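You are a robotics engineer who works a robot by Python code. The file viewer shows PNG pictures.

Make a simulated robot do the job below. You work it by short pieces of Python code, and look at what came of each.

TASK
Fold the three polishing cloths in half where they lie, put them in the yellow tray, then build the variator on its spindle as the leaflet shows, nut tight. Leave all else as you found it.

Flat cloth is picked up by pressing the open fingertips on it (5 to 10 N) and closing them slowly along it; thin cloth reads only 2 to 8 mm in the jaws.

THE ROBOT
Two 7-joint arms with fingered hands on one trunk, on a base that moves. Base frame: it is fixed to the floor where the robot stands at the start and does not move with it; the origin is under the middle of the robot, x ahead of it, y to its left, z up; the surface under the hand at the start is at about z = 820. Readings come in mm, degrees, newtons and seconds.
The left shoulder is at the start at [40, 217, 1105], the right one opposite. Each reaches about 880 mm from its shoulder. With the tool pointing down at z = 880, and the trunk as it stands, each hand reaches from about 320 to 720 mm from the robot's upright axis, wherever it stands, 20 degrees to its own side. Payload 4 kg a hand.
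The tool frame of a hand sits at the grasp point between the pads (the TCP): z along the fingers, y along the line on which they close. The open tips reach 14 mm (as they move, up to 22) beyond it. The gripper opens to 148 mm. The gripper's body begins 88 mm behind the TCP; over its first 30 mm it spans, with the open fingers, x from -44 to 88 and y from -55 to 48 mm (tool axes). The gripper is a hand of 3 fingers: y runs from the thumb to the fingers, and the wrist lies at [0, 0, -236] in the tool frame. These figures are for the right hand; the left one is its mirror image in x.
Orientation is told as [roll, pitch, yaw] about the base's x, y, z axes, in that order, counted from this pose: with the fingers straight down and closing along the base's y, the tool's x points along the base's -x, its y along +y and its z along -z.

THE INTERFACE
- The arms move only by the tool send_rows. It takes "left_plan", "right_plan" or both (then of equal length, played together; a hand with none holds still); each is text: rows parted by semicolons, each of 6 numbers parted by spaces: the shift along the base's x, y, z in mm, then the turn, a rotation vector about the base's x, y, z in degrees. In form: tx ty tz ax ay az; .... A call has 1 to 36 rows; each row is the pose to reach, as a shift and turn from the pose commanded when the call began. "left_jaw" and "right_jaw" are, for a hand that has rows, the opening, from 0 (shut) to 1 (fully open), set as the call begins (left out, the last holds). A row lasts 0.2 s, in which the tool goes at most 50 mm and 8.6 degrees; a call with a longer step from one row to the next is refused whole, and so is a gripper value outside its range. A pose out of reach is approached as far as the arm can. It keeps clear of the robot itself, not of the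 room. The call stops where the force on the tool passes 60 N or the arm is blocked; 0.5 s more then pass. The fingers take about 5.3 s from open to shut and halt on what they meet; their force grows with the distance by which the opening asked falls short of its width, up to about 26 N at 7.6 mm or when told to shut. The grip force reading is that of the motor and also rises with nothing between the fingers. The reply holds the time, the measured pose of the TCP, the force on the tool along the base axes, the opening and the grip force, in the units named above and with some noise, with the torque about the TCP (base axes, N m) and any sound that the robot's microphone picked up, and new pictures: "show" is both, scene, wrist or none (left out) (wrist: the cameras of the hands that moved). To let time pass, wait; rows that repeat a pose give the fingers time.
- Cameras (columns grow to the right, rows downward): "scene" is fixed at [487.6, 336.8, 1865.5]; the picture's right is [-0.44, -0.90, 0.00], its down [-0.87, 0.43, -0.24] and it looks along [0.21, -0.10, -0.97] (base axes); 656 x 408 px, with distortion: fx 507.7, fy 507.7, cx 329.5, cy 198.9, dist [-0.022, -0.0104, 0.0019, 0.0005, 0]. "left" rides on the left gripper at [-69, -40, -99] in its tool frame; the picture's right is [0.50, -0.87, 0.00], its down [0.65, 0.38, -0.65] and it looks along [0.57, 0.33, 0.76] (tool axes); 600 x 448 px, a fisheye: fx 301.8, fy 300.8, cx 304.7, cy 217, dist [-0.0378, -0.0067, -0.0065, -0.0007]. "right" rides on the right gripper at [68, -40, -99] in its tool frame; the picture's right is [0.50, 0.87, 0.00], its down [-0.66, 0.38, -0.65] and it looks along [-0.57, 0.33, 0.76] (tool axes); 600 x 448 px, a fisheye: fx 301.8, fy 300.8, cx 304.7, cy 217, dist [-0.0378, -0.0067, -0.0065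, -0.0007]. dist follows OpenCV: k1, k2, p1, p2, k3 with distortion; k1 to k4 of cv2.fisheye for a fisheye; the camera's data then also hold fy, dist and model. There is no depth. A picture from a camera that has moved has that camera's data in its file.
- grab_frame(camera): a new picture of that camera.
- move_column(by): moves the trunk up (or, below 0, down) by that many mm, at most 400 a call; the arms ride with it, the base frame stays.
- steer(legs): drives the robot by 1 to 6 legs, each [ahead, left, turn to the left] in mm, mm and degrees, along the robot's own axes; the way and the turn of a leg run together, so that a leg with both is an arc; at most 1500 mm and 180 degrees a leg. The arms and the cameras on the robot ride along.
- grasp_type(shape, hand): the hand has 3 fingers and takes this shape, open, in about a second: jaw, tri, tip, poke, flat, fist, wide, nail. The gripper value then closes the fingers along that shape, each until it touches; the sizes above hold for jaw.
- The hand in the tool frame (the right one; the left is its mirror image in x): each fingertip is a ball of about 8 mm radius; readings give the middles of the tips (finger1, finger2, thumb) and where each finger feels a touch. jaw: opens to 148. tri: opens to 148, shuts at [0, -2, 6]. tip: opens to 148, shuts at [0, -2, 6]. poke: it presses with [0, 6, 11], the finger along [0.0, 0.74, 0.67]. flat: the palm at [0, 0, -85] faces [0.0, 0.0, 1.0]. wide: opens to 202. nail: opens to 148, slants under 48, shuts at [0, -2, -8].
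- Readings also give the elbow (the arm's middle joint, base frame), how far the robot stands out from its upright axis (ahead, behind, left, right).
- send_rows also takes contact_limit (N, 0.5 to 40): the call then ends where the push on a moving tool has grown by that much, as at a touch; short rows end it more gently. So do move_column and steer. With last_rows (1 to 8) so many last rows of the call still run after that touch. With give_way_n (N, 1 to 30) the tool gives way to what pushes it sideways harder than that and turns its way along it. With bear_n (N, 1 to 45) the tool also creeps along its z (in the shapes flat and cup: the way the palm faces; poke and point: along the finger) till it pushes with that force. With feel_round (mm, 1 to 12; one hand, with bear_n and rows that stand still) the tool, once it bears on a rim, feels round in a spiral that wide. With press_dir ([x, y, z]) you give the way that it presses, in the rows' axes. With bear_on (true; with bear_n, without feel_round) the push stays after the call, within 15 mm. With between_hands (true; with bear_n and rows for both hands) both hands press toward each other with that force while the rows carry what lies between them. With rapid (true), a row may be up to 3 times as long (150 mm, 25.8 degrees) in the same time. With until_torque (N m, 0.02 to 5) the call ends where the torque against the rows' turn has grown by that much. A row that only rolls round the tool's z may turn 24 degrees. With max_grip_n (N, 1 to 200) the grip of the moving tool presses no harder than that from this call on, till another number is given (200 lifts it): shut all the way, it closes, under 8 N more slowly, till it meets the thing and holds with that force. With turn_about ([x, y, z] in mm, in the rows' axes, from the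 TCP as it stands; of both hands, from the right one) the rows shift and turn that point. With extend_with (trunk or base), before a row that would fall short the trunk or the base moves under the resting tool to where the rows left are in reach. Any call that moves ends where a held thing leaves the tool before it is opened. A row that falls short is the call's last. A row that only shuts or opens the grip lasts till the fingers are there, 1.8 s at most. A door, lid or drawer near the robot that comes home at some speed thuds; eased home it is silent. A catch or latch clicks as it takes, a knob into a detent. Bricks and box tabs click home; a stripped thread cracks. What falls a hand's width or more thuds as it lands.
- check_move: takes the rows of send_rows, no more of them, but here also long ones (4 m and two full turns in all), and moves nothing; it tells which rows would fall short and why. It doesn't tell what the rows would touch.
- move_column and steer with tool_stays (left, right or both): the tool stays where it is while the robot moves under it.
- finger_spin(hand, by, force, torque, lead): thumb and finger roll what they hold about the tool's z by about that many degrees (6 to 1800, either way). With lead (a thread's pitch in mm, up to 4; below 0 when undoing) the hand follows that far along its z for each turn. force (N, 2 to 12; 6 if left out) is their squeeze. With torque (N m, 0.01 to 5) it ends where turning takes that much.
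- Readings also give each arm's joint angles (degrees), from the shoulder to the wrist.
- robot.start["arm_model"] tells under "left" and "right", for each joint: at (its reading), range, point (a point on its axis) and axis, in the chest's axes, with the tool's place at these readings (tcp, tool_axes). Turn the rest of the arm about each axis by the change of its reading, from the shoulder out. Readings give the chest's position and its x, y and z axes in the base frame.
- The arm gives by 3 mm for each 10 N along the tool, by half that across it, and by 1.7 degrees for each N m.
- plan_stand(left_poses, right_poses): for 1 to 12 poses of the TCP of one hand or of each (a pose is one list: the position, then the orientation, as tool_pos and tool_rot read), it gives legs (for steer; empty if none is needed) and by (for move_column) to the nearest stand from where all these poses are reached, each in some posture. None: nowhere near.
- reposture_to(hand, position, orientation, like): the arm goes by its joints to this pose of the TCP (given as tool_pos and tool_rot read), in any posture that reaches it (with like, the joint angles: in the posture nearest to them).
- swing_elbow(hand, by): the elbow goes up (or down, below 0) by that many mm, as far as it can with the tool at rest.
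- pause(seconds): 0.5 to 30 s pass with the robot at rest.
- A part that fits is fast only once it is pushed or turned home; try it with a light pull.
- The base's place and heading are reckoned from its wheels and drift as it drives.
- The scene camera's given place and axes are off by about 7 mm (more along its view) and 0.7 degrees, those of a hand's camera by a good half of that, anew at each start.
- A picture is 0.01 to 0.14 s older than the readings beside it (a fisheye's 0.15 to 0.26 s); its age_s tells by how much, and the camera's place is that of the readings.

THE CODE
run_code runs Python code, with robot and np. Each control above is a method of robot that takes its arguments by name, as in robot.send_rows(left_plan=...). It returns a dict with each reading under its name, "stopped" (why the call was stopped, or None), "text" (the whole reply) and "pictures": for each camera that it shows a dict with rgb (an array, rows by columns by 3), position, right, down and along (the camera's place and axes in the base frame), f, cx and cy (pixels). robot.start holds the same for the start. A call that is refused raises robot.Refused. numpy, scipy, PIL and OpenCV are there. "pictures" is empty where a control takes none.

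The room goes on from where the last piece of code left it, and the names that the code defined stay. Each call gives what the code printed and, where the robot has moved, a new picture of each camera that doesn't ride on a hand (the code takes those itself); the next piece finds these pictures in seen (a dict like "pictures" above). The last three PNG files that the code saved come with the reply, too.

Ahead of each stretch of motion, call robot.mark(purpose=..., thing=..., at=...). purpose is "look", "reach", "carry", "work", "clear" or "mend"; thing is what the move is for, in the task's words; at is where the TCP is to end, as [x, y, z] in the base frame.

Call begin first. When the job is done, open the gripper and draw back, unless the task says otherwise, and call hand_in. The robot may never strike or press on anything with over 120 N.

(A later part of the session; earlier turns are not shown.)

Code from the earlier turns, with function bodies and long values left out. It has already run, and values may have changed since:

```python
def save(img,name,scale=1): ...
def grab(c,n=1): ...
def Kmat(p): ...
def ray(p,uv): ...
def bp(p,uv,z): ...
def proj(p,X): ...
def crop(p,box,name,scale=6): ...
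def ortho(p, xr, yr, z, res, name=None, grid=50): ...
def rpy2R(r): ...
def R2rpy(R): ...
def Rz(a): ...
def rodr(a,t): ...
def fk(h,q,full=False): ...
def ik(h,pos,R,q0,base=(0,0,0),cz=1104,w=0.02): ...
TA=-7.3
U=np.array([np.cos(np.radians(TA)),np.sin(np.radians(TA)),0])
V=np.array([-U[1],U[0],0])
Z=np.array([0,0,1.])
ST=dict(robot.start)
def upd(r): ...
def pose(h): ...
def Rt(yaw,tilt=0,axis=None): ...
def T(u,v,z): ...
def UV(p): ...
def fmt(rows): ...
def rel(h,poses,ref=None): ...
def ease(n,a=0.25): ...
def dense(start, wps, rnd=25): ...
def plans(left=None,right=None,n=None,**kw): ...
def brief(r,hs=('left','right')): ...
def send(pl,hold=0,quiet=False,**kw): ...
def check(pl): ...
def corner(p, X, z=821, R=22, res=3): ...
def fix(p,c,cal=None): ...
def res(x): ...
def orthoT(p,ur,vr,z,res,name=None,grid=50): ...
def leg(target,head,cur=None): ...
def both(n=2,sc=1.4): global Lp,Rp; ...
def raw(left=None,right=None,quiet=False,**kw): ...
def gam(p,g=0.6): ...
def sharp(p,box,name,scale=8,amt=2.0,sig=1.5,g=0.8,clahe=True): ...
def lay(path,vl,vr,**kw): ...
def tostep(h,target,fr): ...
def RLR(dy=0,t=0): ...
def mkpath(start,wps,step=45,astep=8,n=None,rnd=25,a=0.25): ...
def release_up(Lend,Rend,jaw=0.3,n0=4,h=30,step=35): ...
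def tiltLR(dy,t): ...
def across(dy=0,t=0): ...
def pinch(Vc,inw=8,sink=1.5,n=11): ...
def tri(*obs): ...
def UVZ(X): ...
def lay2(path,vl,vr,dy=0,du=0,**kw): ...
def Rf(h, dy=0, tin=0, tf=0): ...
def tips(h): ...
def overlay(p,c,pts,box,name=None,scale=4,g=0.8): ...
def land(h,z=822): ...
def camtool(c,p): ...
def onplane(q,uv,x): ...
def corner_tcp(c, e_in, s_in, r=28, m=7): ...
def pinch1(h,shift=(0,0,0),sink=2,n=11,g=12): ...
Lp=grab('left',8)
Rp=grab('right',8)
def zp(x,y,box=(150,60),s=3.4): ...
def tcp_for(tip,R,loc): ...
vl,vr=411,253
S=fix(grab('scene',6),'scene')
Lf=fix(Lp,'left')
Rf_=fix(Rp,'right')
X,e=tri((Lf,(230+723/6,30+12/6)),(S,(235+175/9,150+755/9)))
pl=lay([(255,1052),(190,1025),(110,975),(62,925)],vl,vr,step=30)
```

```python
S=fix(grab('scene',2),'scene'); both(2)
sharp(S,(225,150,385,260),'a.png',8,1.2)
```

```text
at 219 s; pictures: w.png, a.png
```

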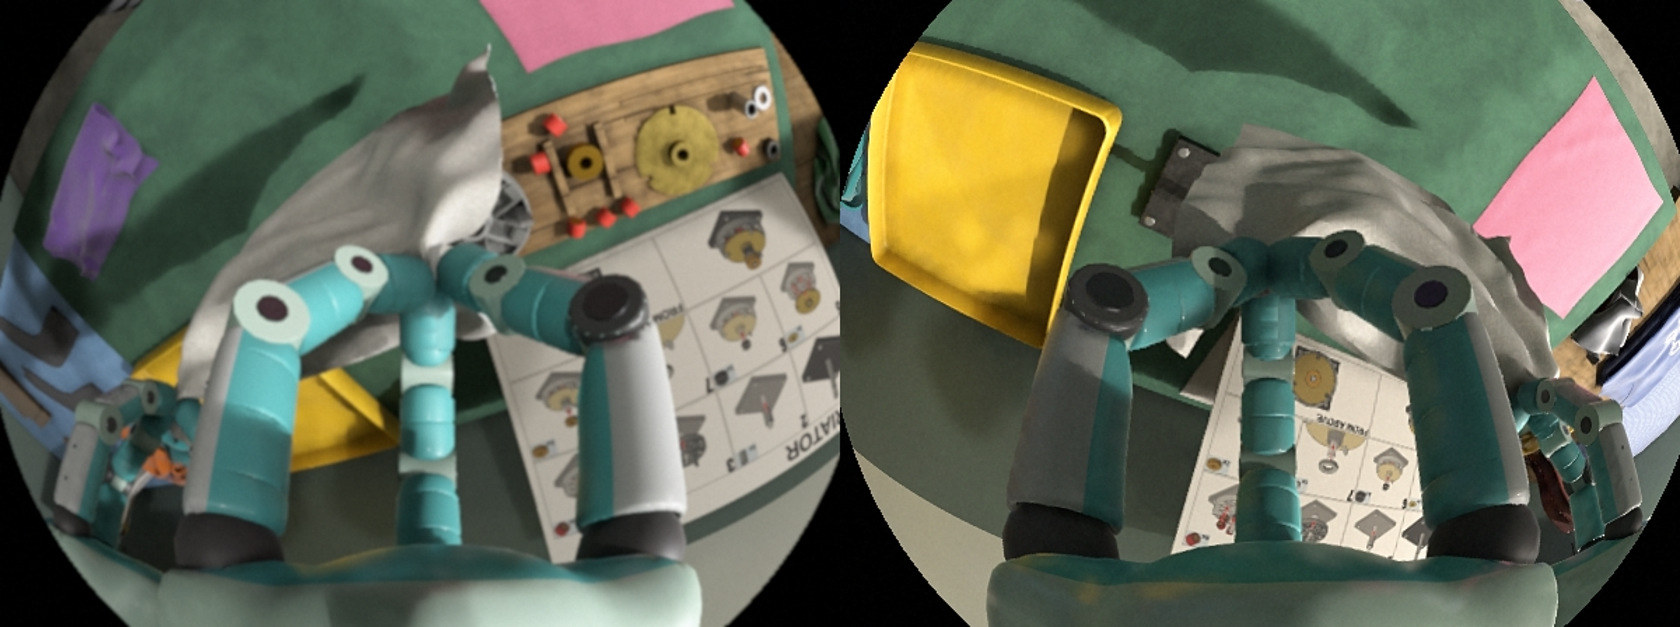

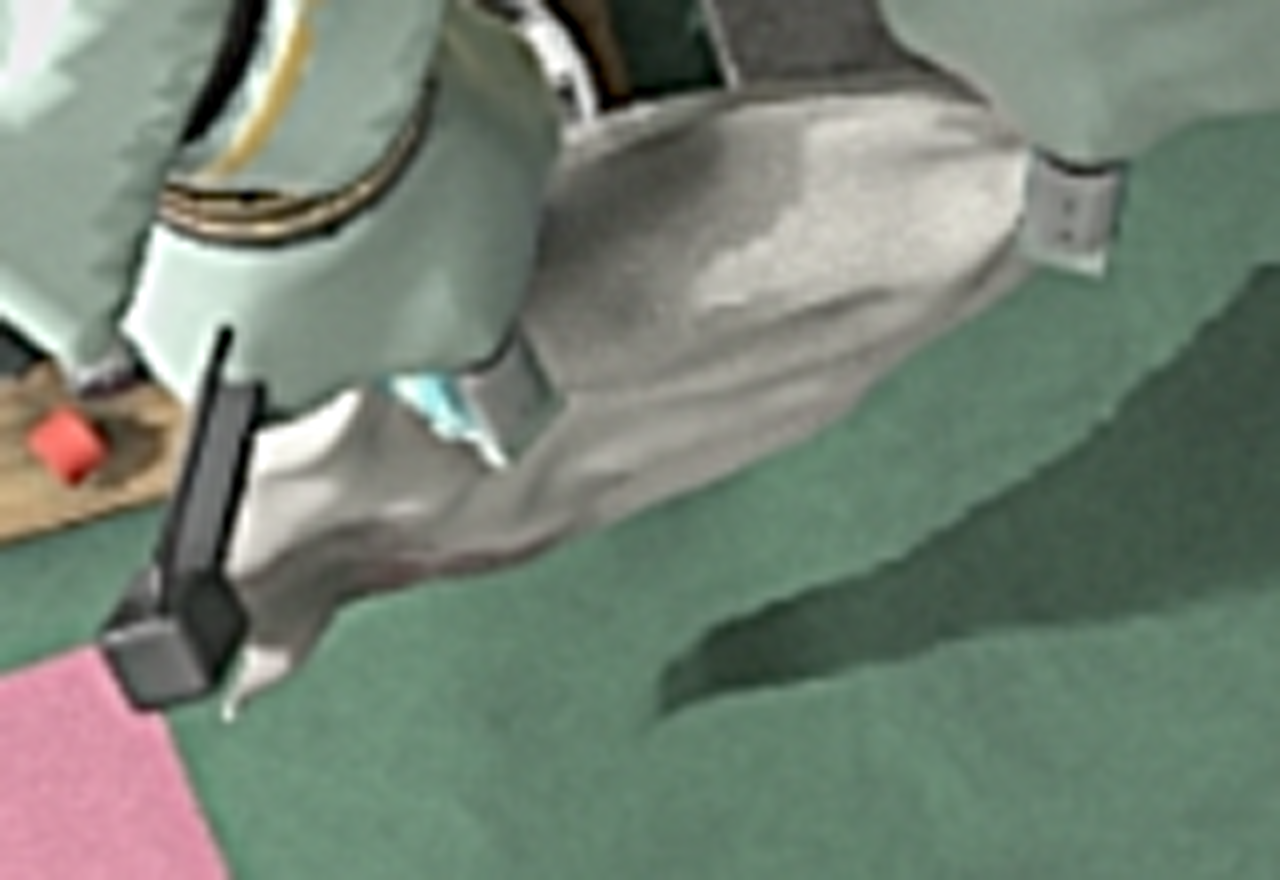

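```python
robot.mark(purpose='work',thing='white polishing cloth',at=list(map(float,T(60,253,922))))
vl,vr=406,248
pl=lay([(272,1048),(228,1000),(172,942),(140,922),(58,920)],vl,vr,step=20)
r=send(pl,hold=1)
both(2)
S=fix(grab('scene',3),'scene')
orthoT(S,(-50,350),(100,550),821,2.5,'o.png',50)
```

```text
t 223.3 stopped None
  left [515.0, 343.6, 920.2] [0.2, 0.3, 172.4] F [4.8, 2.0, 2.3] T [-0.45, 0.79, -0.01] open 16.2 grip 11.8 q [90.5, 25.5, -77.7, 138.1, -122.7, 121.4, 161.1]
  right [494.7, 186.7, 920.3] [0.0, 0.2, -7.3] F [0.5, -0.7, -0.1] T [0.12, 0.07, 0.02] open 9.8 grip 11.7 q [91.2, 24.2, -78.7, 136.9, -121.6, 120.1, 162.5]
  extra {"left joints allow a turn about the tool's z of": [340.0, -40.0], "right joints allow a turn about the tool's z of": [40.0, -340.0]}
at 223 s; pictures: scene, w.png, o.png
```

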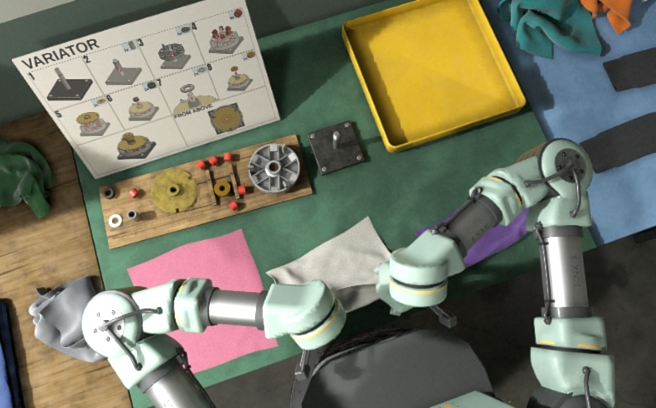

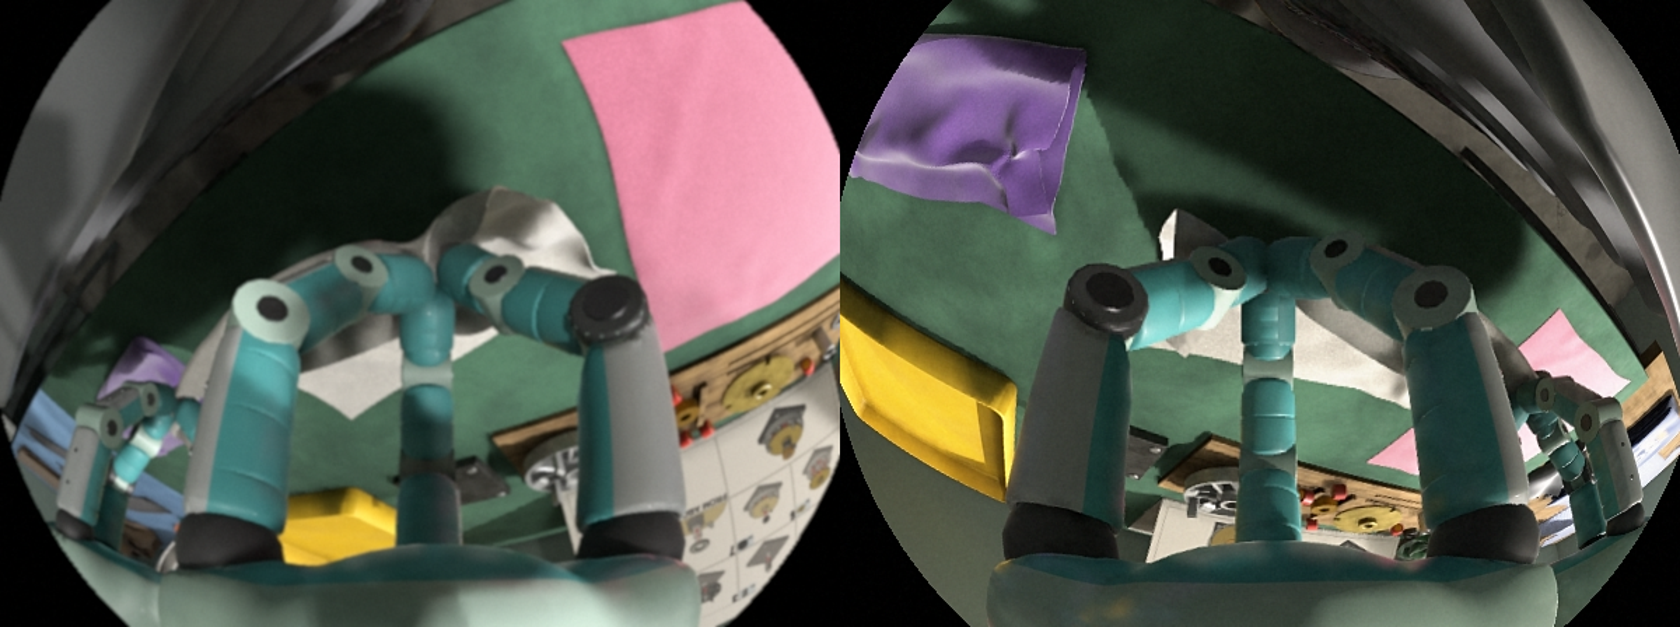

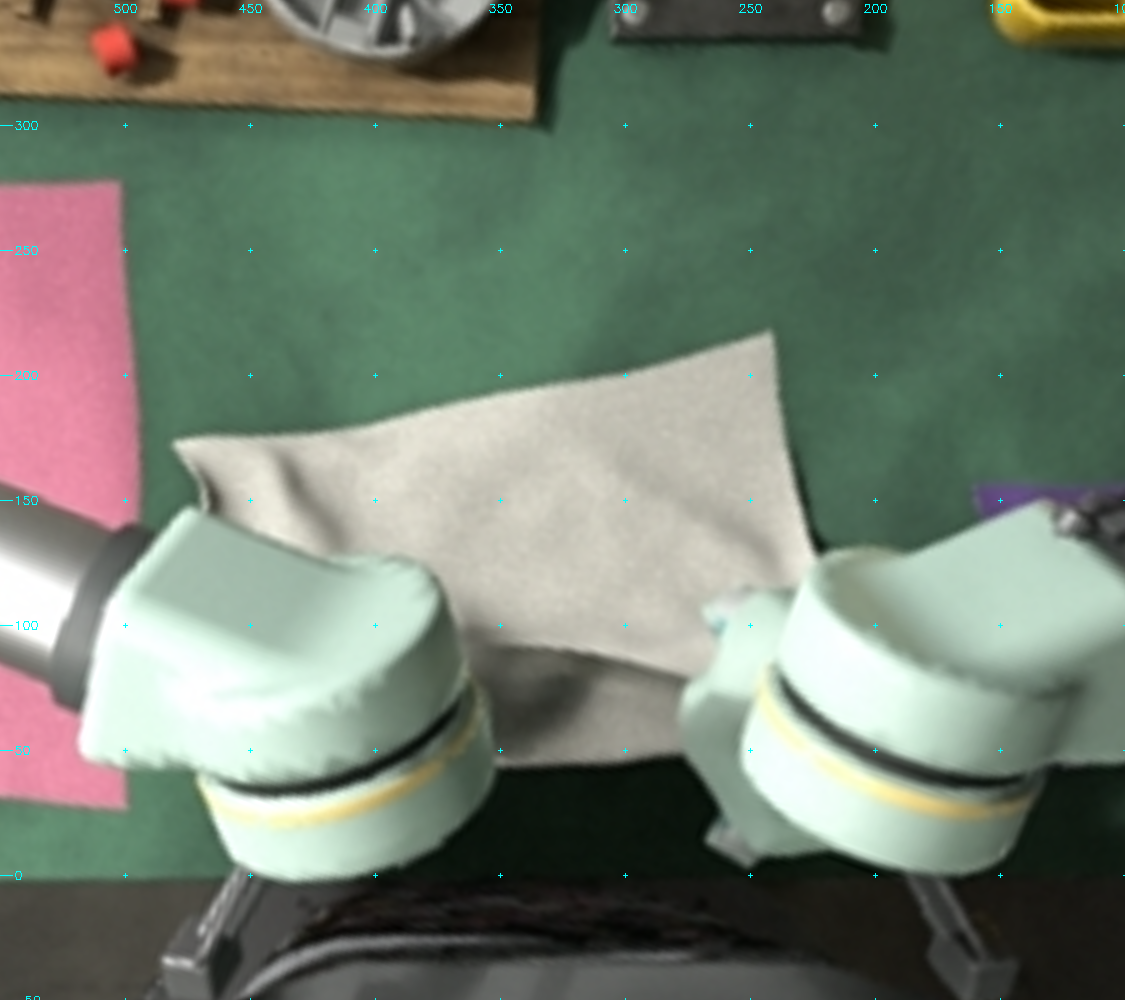

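```python
cL=np.array([174,480.]); cR=np.array([218,241.])
e=(cL-cR)/np.linalg.norm(cL-cR); n=np.array([e[1],-e[0]]); mid=(cL+cR)/2; dy=np.degrees(np.arctan2(n[1],n[0])); print(dy)
def foldpose(s,z,sp,f=1):
    c=mid+n*s; RLq,RRq=RLR(dy*f)
    return (T(*(c+e*sp/2),z),RLq),(T(*(c-e*sp/2),z),RRq)
W=[foldpose(-95,908,158,0.7),foldpose(-43,876,159),foldpose(-50,848,160)]
robot.mark(purpose='work',thing='white polishing cloth',at=list(map(float,W[-1][1][0])))
pl=plans(left=[w[0] for w in W],right=[w[1] for w in W],step=20)
r=send(pl,hold=1)
both(3)
Lf=fix(Lp,'left');Rf_=fix(Rp,'right')
orthoT(Lf,(40,240),(330,520),822,3.5,'a.png',20)
orthoT(Rf_,(60,260),(190,380),822,3.5,'b.png',20)
```

```text
10.431373564185648
t 225.6 stopped None
  left [591.6, 357.7, 847.9] [-0.3, 0.1, -176.7] F [4.3, 2.8, 2.9] T [-0.6, 0.7, 0.0] open 16.2 grip 12.3 q [83.6, 31.8, -86.2, 125.8, -132.6, 115.1, 156.1]
  right [600.4, 198.0, 848.5] [0.1, -0.3, 3.3] F [-0.5, -0.3, 0.6] T [0.08, -0.12, 0.03] open 9.7 grip 11.8 q [87.3, 22.8, -90.3, 115.6, -128.4, 109.1, 137.1]
  extra {"left joints allow a turn about the tool's z of": [340.0, -40.0], "right joints allow a turn about the tool's z of": [60.0, -320.0]}
at 226 s; pictures: scene, w.png, a.png, b.png
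```

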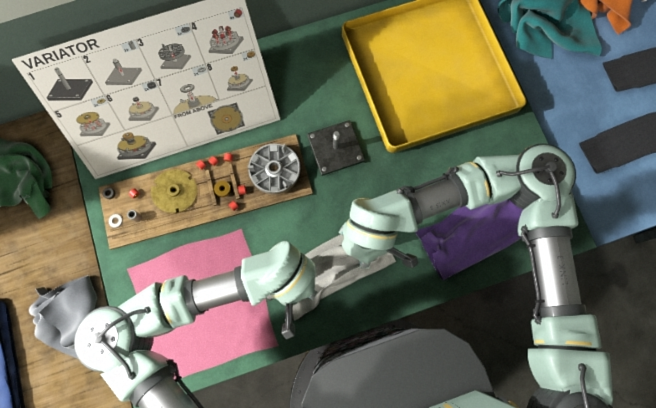

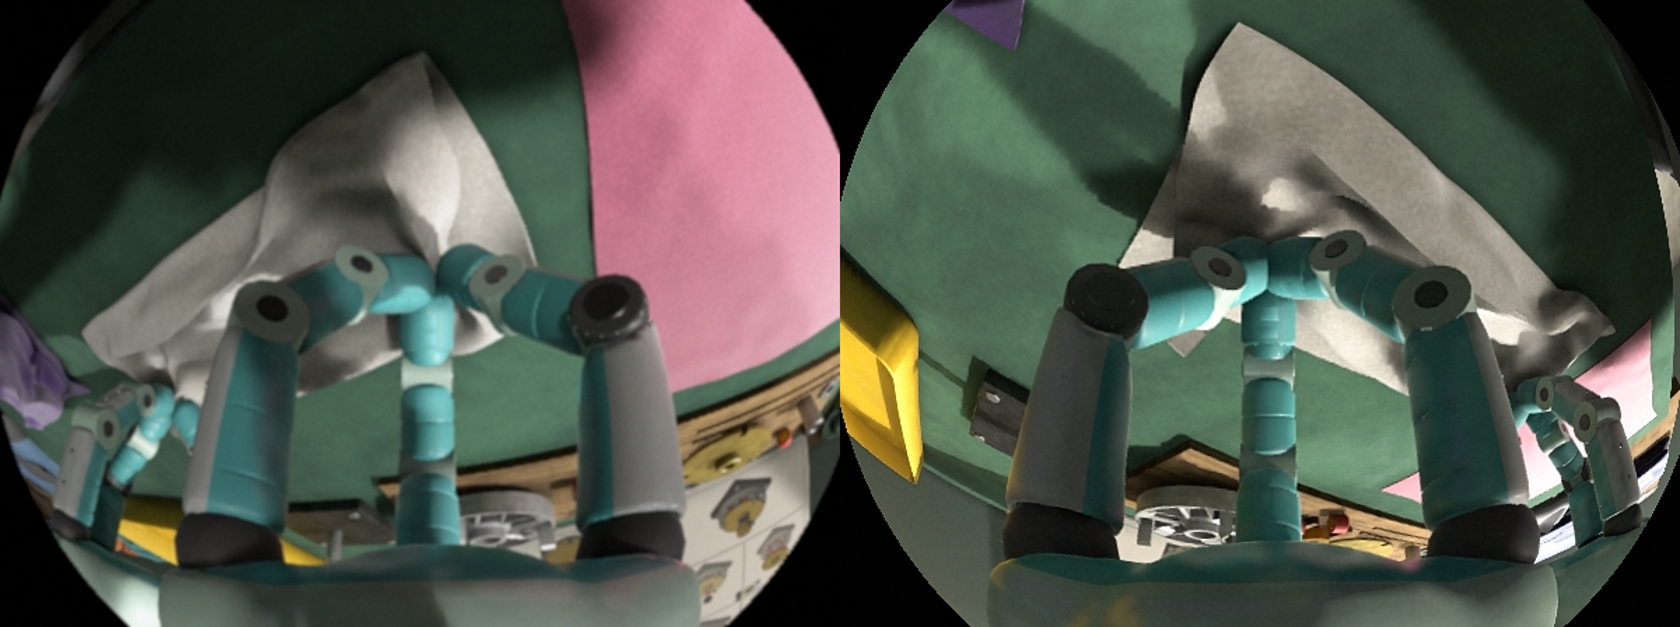

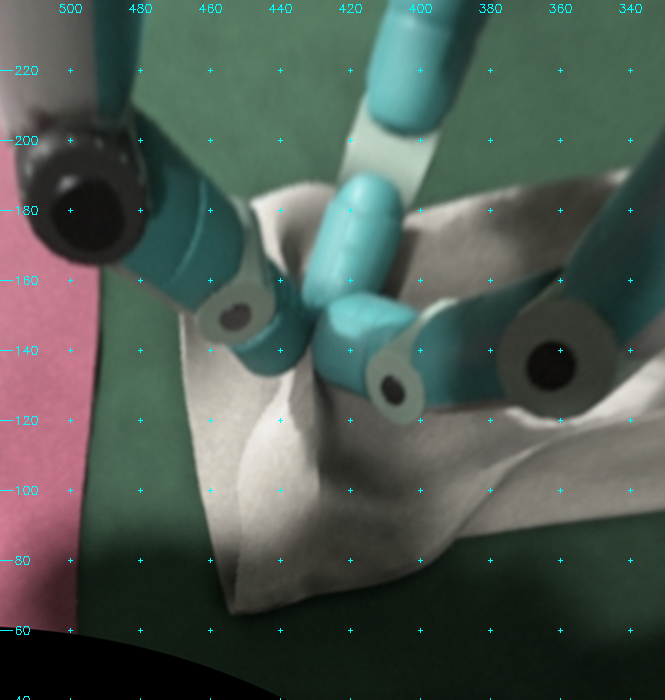

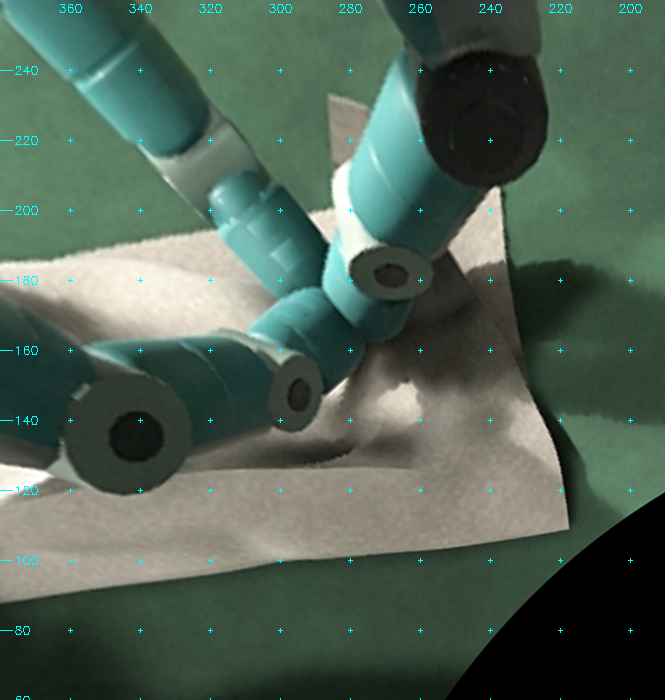

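```python
W=[foldpose(-62,880,160),foldpose(-110,905,160,0.9),foldpose(-128,892,160,0.8)]
robot.mark(purpose='mend',thing='white polishing cloth',at=list(map(float,W[-1][1][0])))
print([(UVZ(w[0][0]),UVZ(w[1][0])) for w in W])
pl=plans(left=[w[0] for w in W],right=[w[1] for w in W],step=22,rnd=15)
check(pl)
```

```text
[(array([120.5, 428. , 880. ]), array([149.5, 270.6, 880. ])), (array([ 73.3, 419.3, 905. ]), array([102.3, 261.9, 905. ])), (array([ 55.6, 416. , 892. ]), array([ 84.6, 258.6, 892. ]))]
every row is in reach
left fingertips at the last pose, as now bent (base frame): [[508.0, 351.0, 890.0], [519.0, 350.0, 891.0], [513.0, 366.0, 889.0]]
right fingertips at the last pose, as now bent (base frame): [[516.0, 196.0, 889.0], [531.0, 200.0, 887.0], [522.0, 187.0, 887.0]]
at 226 s; pictures: scene
```

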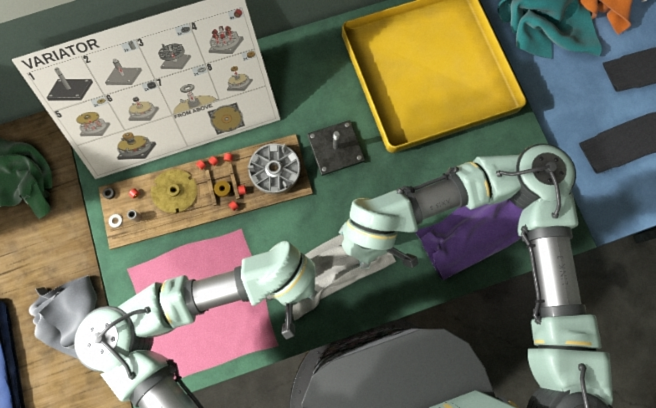

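```python
W=[foldpose(-32,850,161),foldpose(-16,847,162)]
robot.mark(purpose='work',thing='white polishing cloth',at=list(map(float,W[-1][1][0])))
pl=plans(left=[w[0] for w in W],right=[w[1] for w in W],step=14,rnd=8)
r=send(pl,hold=1)
both(3)
Lf=fix(Lp,'left');Rf_=fix(Rp,'right')
orthoT(Lf,(40,240),(330,520),822,3.5,'a.png',20)
orthoT(Rf_,(60,260),(190,380),822,3.5,'b.png',20)
```

```text
t 226.7 stopped None
  left [625.8, 361.4, 846.8] [0.1, -0.3, -177.2] F [4.1, 2.5, 2.3] T [-0.56, 0.67, -0.02] open 16.2 grip 12.3 q [84.2, 32.9, -86.5, 119.1, -131.2, 113.1, 149.0]
  right [634.4, 199.3, 846.3] [0.1, -0.1, 3.3] F [-1.0, -0.4, 0.3] T [0.08, -0.16, 0.02] open 9.7 grip 12.3 q [87.8, 21.3, -90.9, 107.6, -127.3, 107.8, 131.3]
  extra {"left joints allow a turn about the tool's z of": [340.0, -50.0], "right joints allow a turn about the tool's z of": [70.0, -310.0]}
at 227 s; pictures: scene, w.png, a.png, b.png
```

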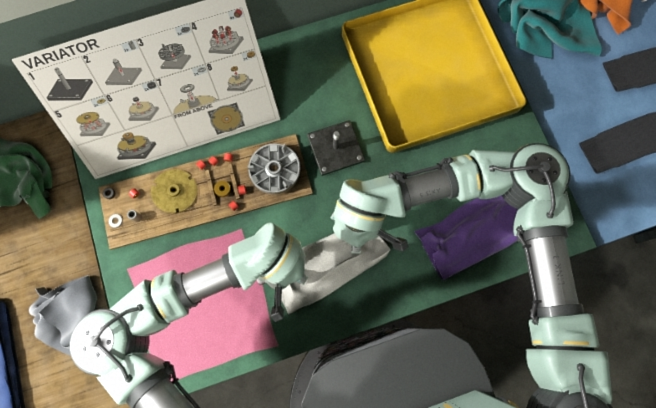

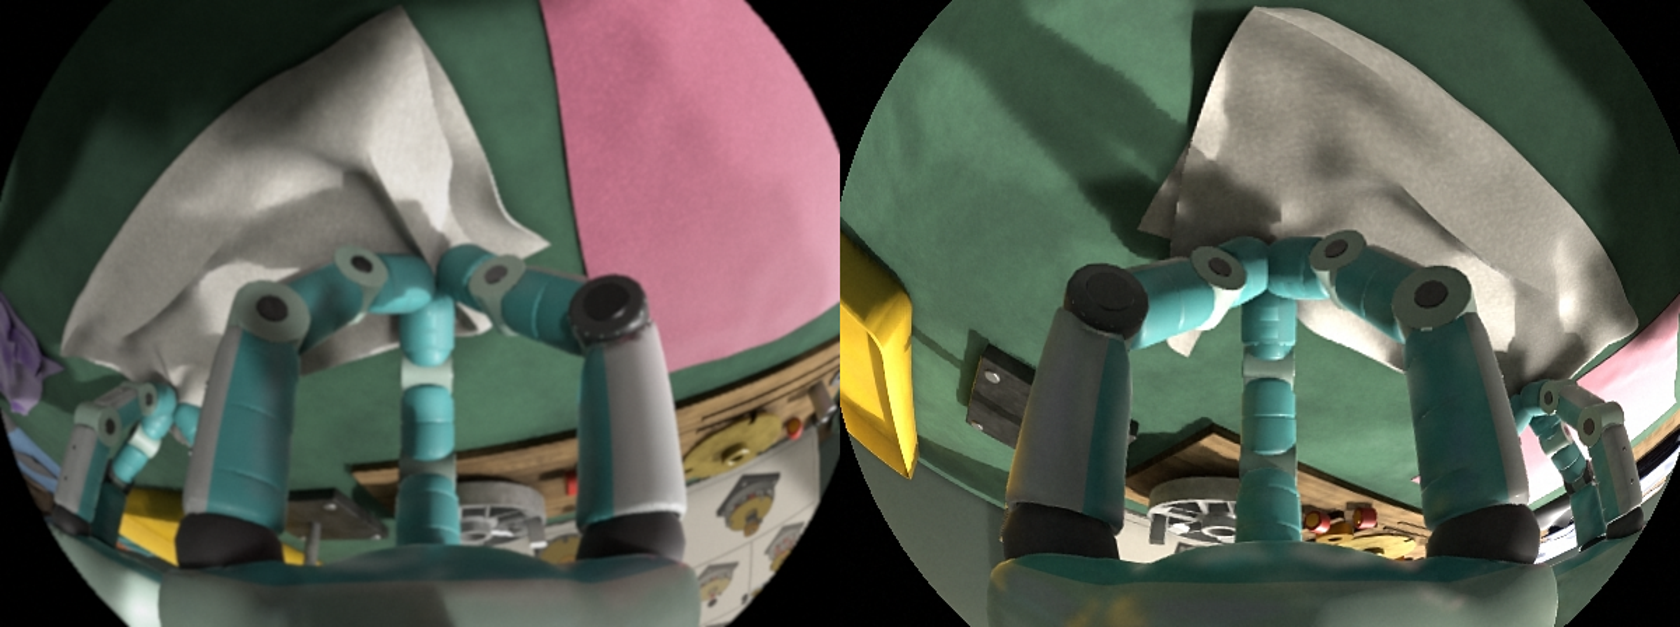

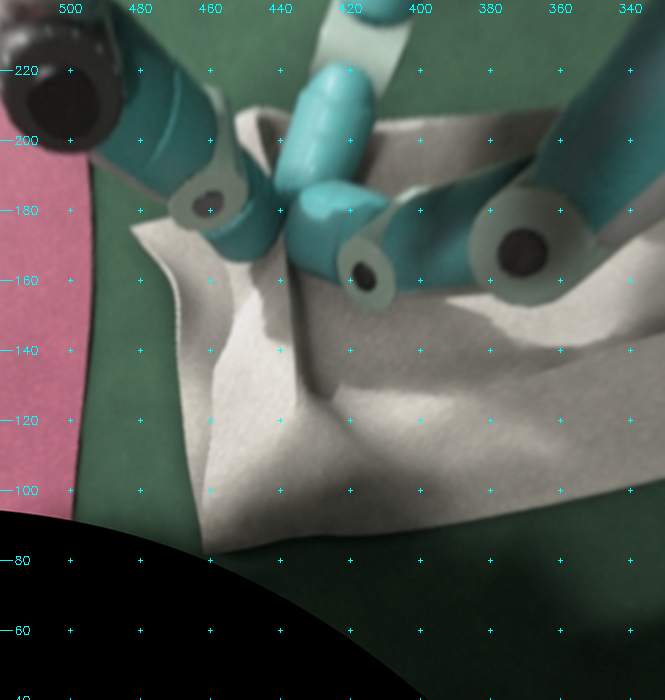

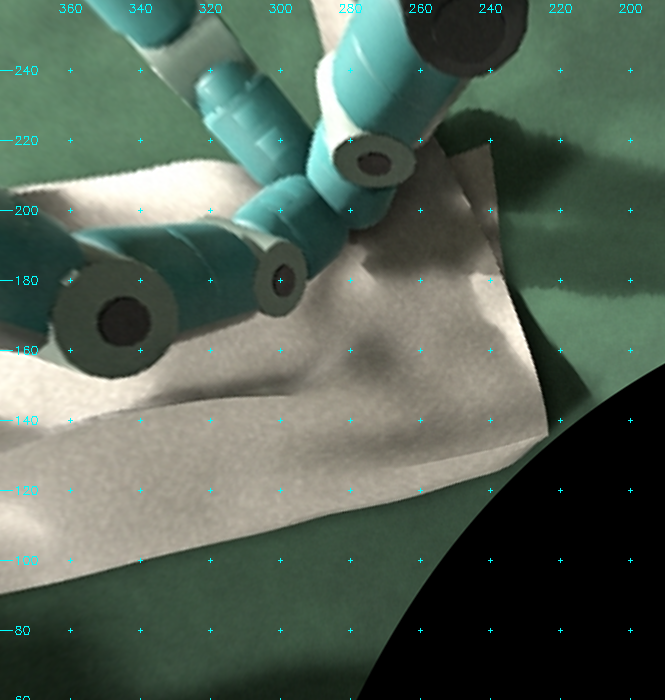

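```python
W=[foldpose(-38,856,161),foldpose(-58,852,161),foldpose(-52,842,162)]
robot.mark(purpose='work',thing='white polishing cloth',at=list(map(float,W[-1][1][0])))
pl=plans(left=[w[0] for w in W],right=[w[1] for w in W],step=14,rnd=8)
r=send(pl,hold=1)
both(3)
Lf=fix(Lp,'left');Rf_=fix(Rp,'right')
orthoT(Lf,(40,240),(330,520),822,3.5,'a.png',20)
orthoT(Rf_,(60,260),(190,380),822,3.5,'b.png',20)
```

```text
t 228.1 stopped None
  left [589.3, 358.2, 842.4] [-0.1, 0.4, -176.6] F [4.7, 2.2, 3.0] T [-0.5, 0.77, -0.01] open 16.1 grip 11.9 q [82.7, 32.0, -86.3, 126.5, -133.7, 114.9, 156.7]
  right [598.3, 197.8, 843.8] [0.0, 0.1, 2.9] F [-0.4, 0.9, 3.3] T [0.05, -0.12, 0.03] open 9.7 grip 11.8 q [86.7, 22.8, -90.5, 115.6, -128.7, 109.1, 137.5]
  extra {"left joints allow a turn about the tool's z of": [350.0, -40.0], "right joints allow a turn about the tool's z of": [60.0, -320.0]}
at 228 s; pictures: scene, w.png, a.png, b.png
```

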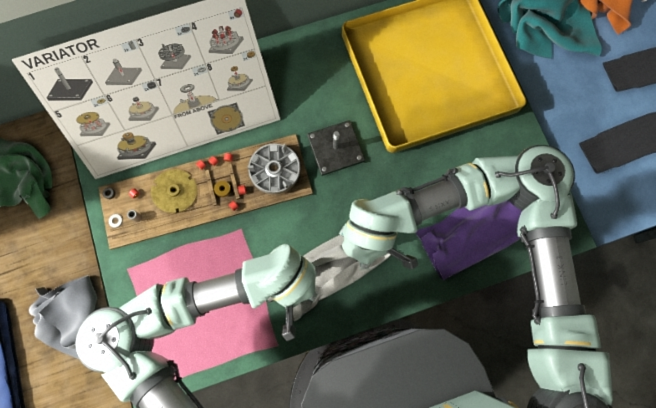

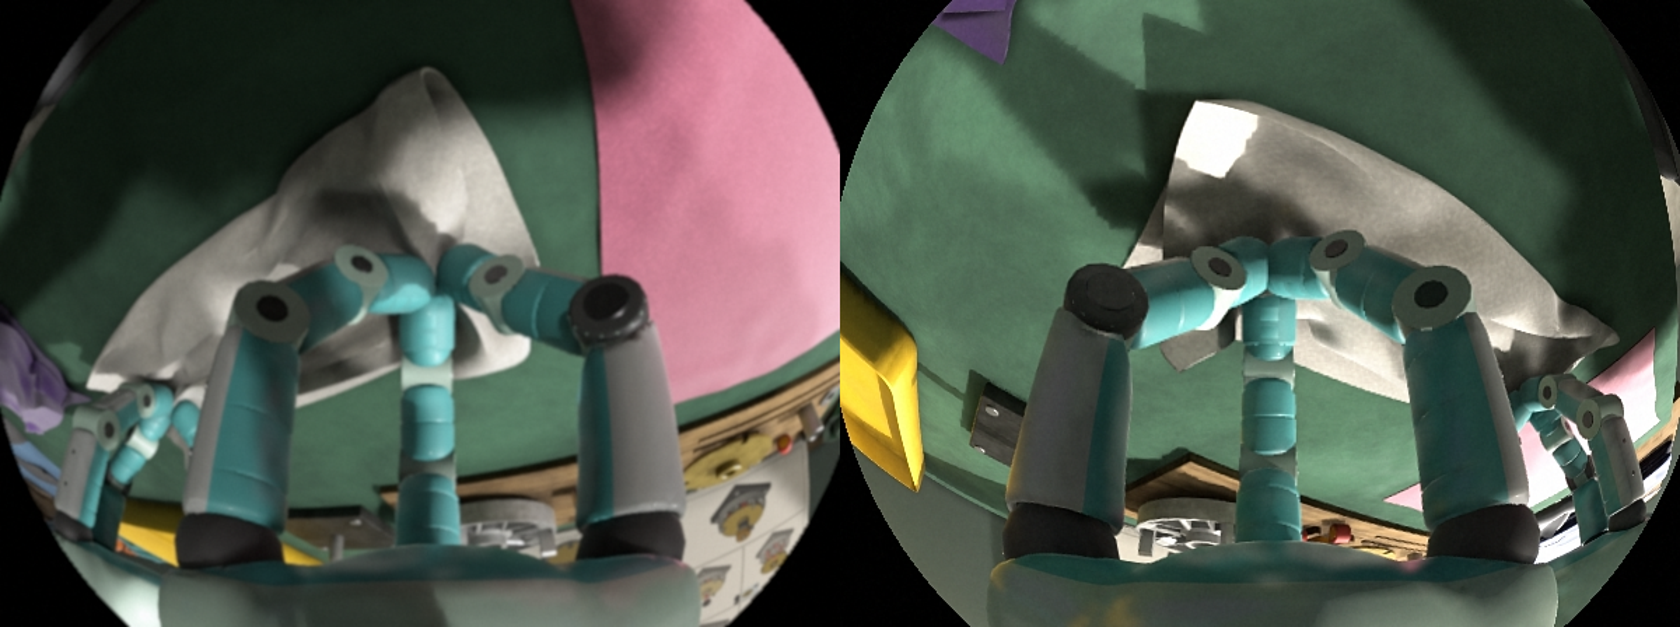

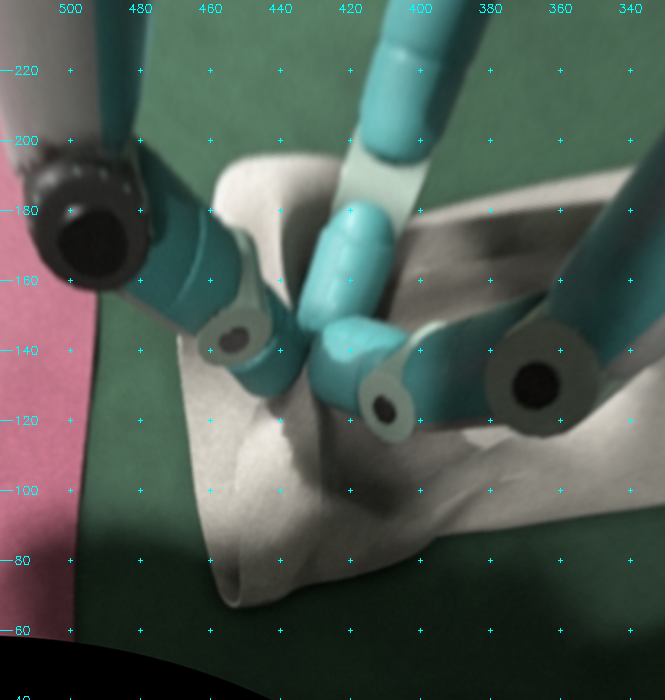

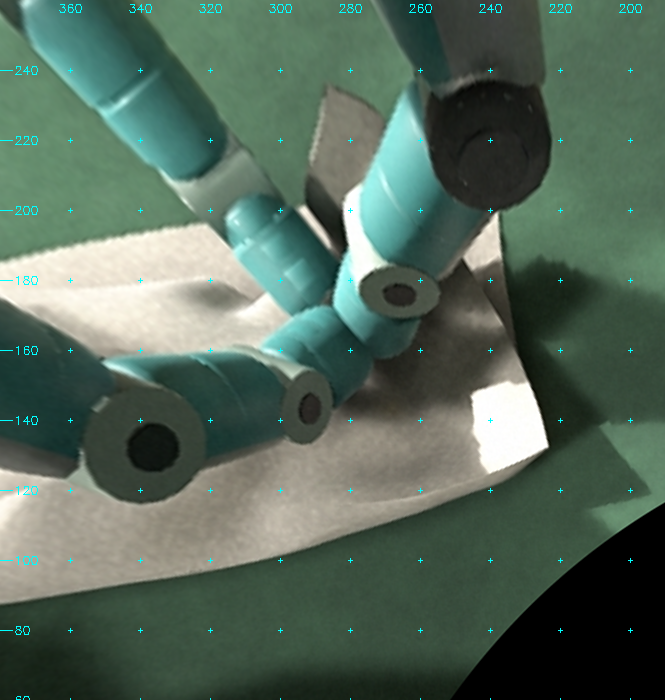

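```python
e3=e[0]*U+e[1]*V; n3=n[0]*U+n[1]*V
r=raw(left=[-Z*3,-Z*7,-Z*9,-Z*9],right=[-Z*2,-Z*5,-Z*7,-Z*7])
f=[0,0.1,0.25,0.45,0.65,0.85,1,1,1]
r=raw(left=[e3*7*t for t in f],right=[-e3*7*t-Z*2*t for t in f],left_jaw=0.27,right_jaw=0.27)
both(3)
```

```text
t 229.3 stopped None
  left [589.2, 358.3, 834.3] [-0.1, 0.4, -176.6] F [5.1, 2.2, 5.0] T [-0.46, 0.83, -0.02] open 16.2 grip 12.0 q [81.8, 32.0, -86.9, 126.4, -134.7, 114.3, 156.9]
  right [598.0, 197.2, 836.3] [0.0, 0.1, 2.9] F [0.5, 0.5, 2.7] T [0.05, -0.08, 0.02] open 9.7 grip 11.7 q [85.9, 22.9, -90.9, 115.5, -129.5, 108.6, 137.7]
  extra {"left joints allow a turn about the tool's z of": [350.0, -40.0], "right joints allow a turn about the tool's z of": [60.0, -320.0]}
t 232.1 stopped None
  left [588.8, 364.8, 834.8] [-0.1, 0.4, -176.7] F [4.6, 0.6, 5.9] T [-0.4, 0.75, -0.03] open 27.2 grip 0.9 q [81.8, 33.2, -86.8, 127.1, -134.6, 114.2, 156.3]
  right [598.1, 190.6, 834.9] [0.0, 0.1, 3.0] F [-0.2, 1.4, 3.9] T [-0.01, -0.05, -0.02] open 28.0 grip 0.5 q [85.8, 23.9, -91.1, 115.9, -129.5, 108.3, 137.1]
  extra {'left_mean force': [4.65, 0.86, 5.9], 'right_mean force': [-0.35, 1.8, 3.91], "left joints allow a turn about the tool's z of": [350.0, -40.0], "right joints allow a turn about the tool's z of": [60.0, -320.0]}
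at 232 s; pictures: scene, w.png
```

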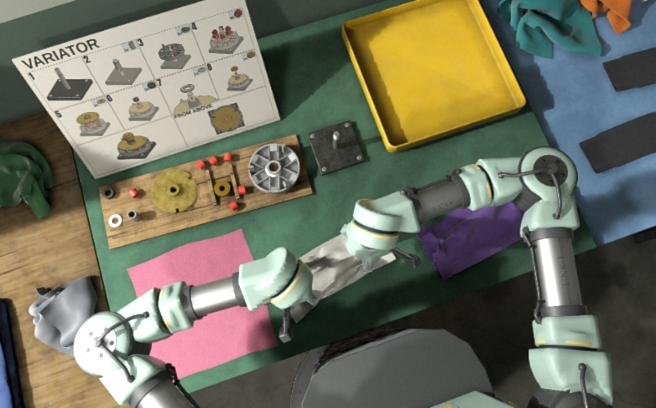

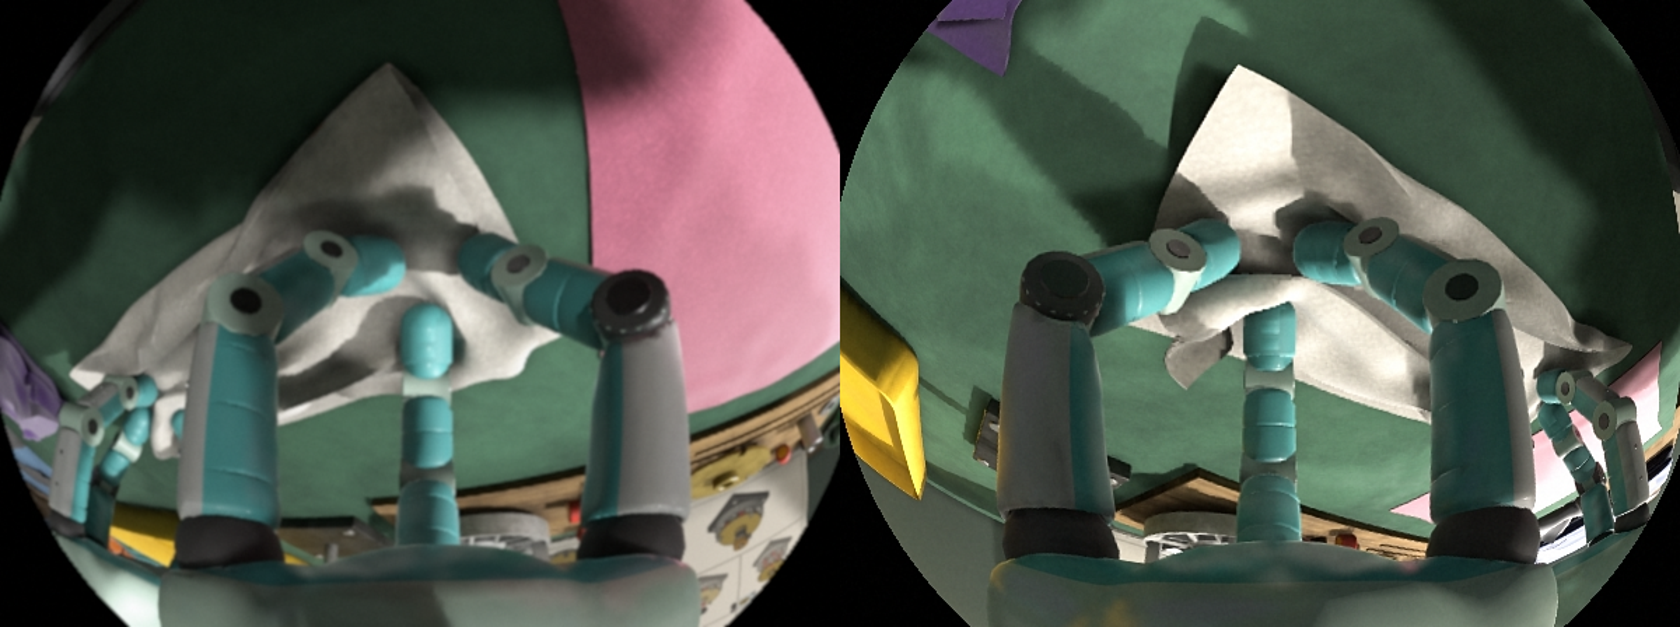

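```python
robot.mark(purpose='clear',thing='white polishing cloth',at=list(map(float,pose('right')[0]+Z*55-n3*25)))
sh=[Z*0,Z*0,Z*3+n3*1,Z*12+n3*3,Z*28+n3*2,Z*44-n3*8,Z*54-n3*20,Z*56-n3*25]
r=raw(left=sh,right=sh)
both(3)
Lf=fix(Lp,'left');Rf_=fix(Rp,'right')
orthoT(Lf,(40,240),(300,520),822,3.5,'a.png',20)
orthoT(Rf_,(60,260),(190,410),822,3.5,'b.png',20)
```

```text
t 234.3 stopped None
  left [563.5, 363.7, 889.4] [-0.1, 0.4, -176.6] F [4.9, 3.5, 2.2] T [-0.7, 0.78, -0.03] open 38.6 grip 0.0 q [87.0, 32.0, -81.5, 132.2, -128.6, 119.9, 159.9]
  right [574.3, 188.6, 889.2] [0.0, 0.2, 2.9] F [-0.3, -0.7, 0.2] T [0.13, -0.05, 0.01] open 38.2 grip 0.1 q [91.0, 24.8, -86.8, 121.4, -124.6, 113.3, 139.3]
  extra {"left joints allow a turn about the tool's z of": [350.0, -40.0], "right joints allow a turn about the tool's z of": [60.0, -320.0]}
at 234 s; pictures: scene, w.png, a.png, b.png
```

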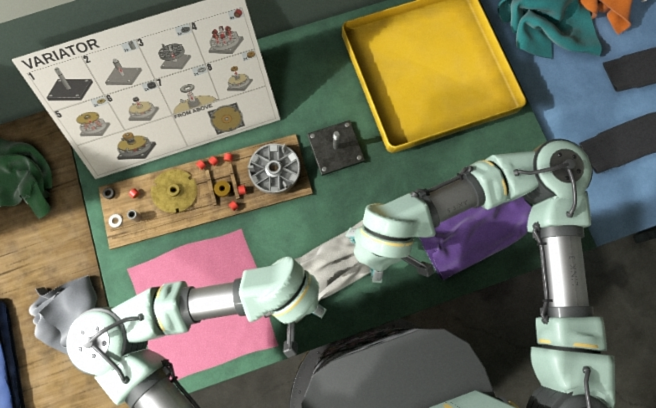

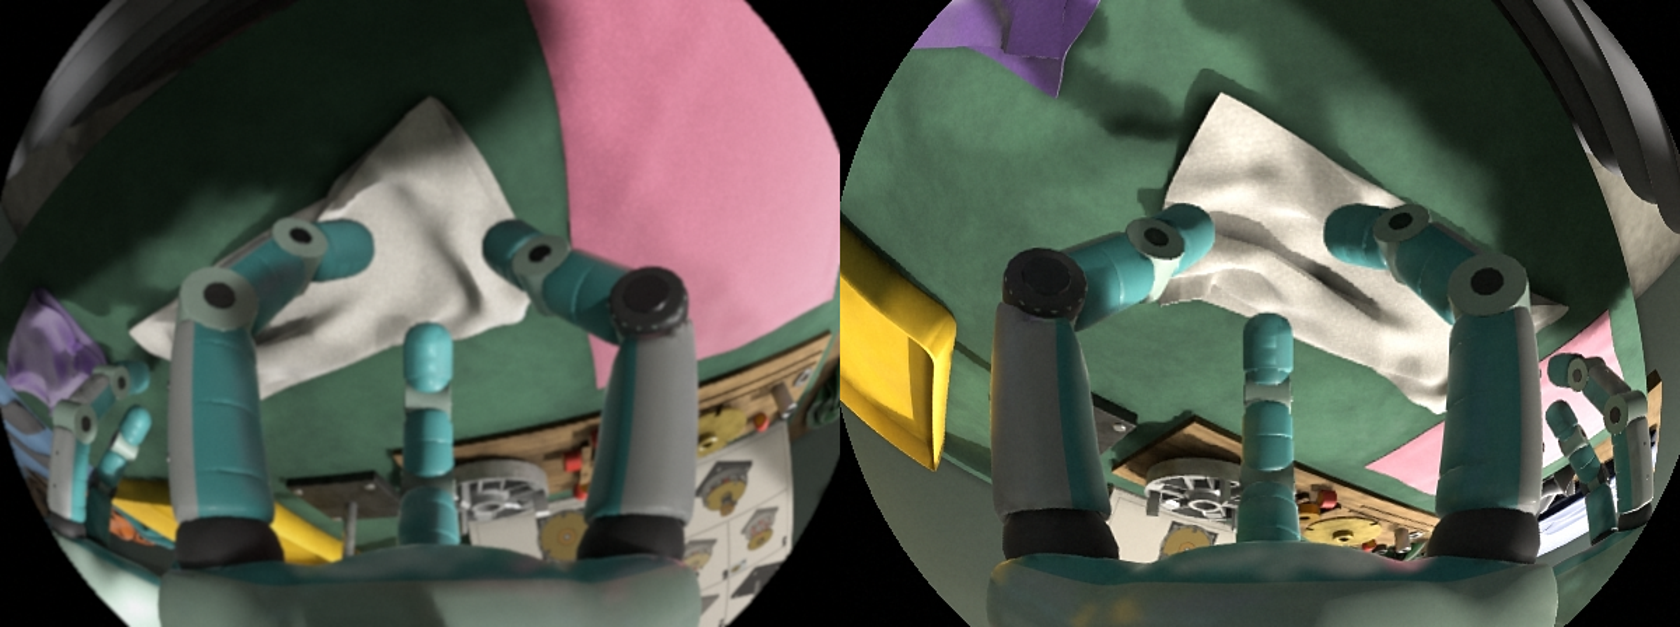

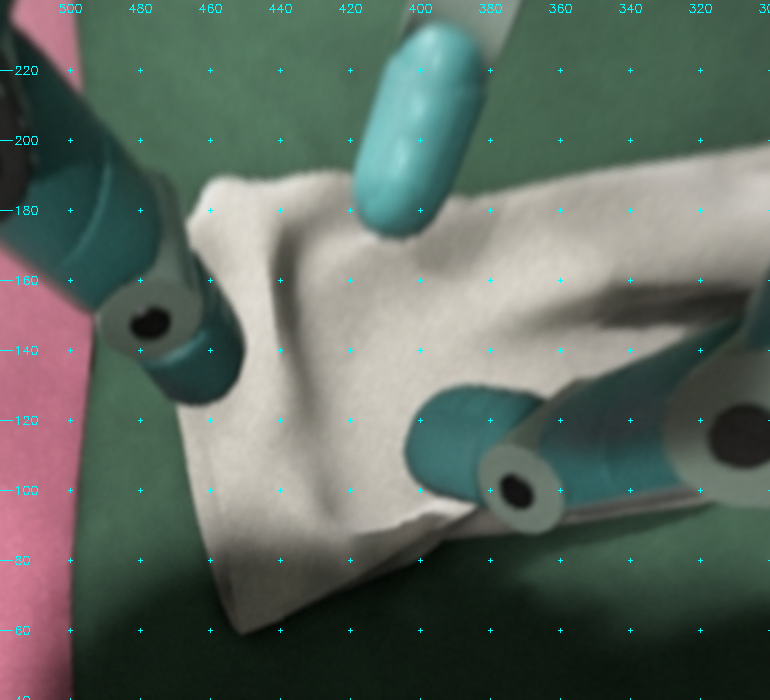

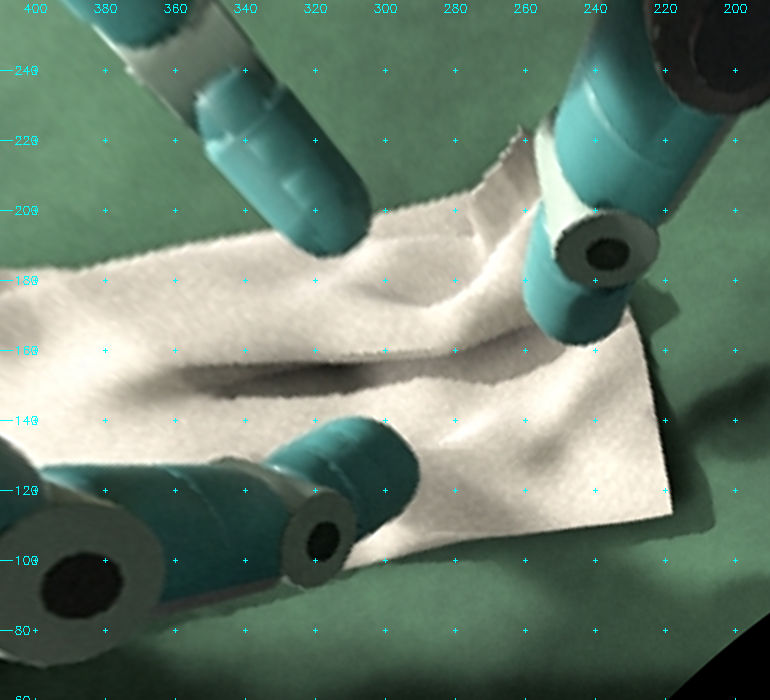

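```python
print(ST['robot x, y, heading'], UV(np.r_[ST['robot x, y, heading'][:2],0]))
robot.mark(purpose='reach',thing='pink polishing cloth',at=list(map(float,T(247,536,836))))
lg=leg(T(-260,620,0),TA); print(lg)
r=upd(robot.steer(legs=[lg])); brief(r)
print(ST['robot x, y, heading'], UV(np.r_[ST['robot x, y, heading'][:2],0]))
S=fix(grab('scene',3),'scene')
orthoT(S,(-50,350),(-150,830),821,1.6,'o.png',50)
both(3)
```

```text
[201.3, 301.8, -7.3] [-247.67974758  324.93184849]
[-12.3, 295.1, 0.0]
t 237.1 stopped None
  left [587.9, 653.2, 889.0] [-0.1, 0.4, -176.3] F [4.4, 1.6, 2.4] T [-0.39, 0.72, -0.02] open 38.6 grip 0.1 q [87.0, 32.1, -81.5, 132.1, -128.7, 119.9, 159.7]
  right [598.6, 477.4, 889.0] [0.0, 0.2, 3.2] F [-0.9, -0.6, 0.4] T [0.14, -0.17, 0.02] open 38.4 grip 0.0 q [91.0, 24.8, -86.8, 121.5, -124.6, 113.4, 139.3]
[222.2, 586.6, -7.2] [-263.13715426  610.07903605]
at 237 s; pictures: scene, o.png, w.png
```

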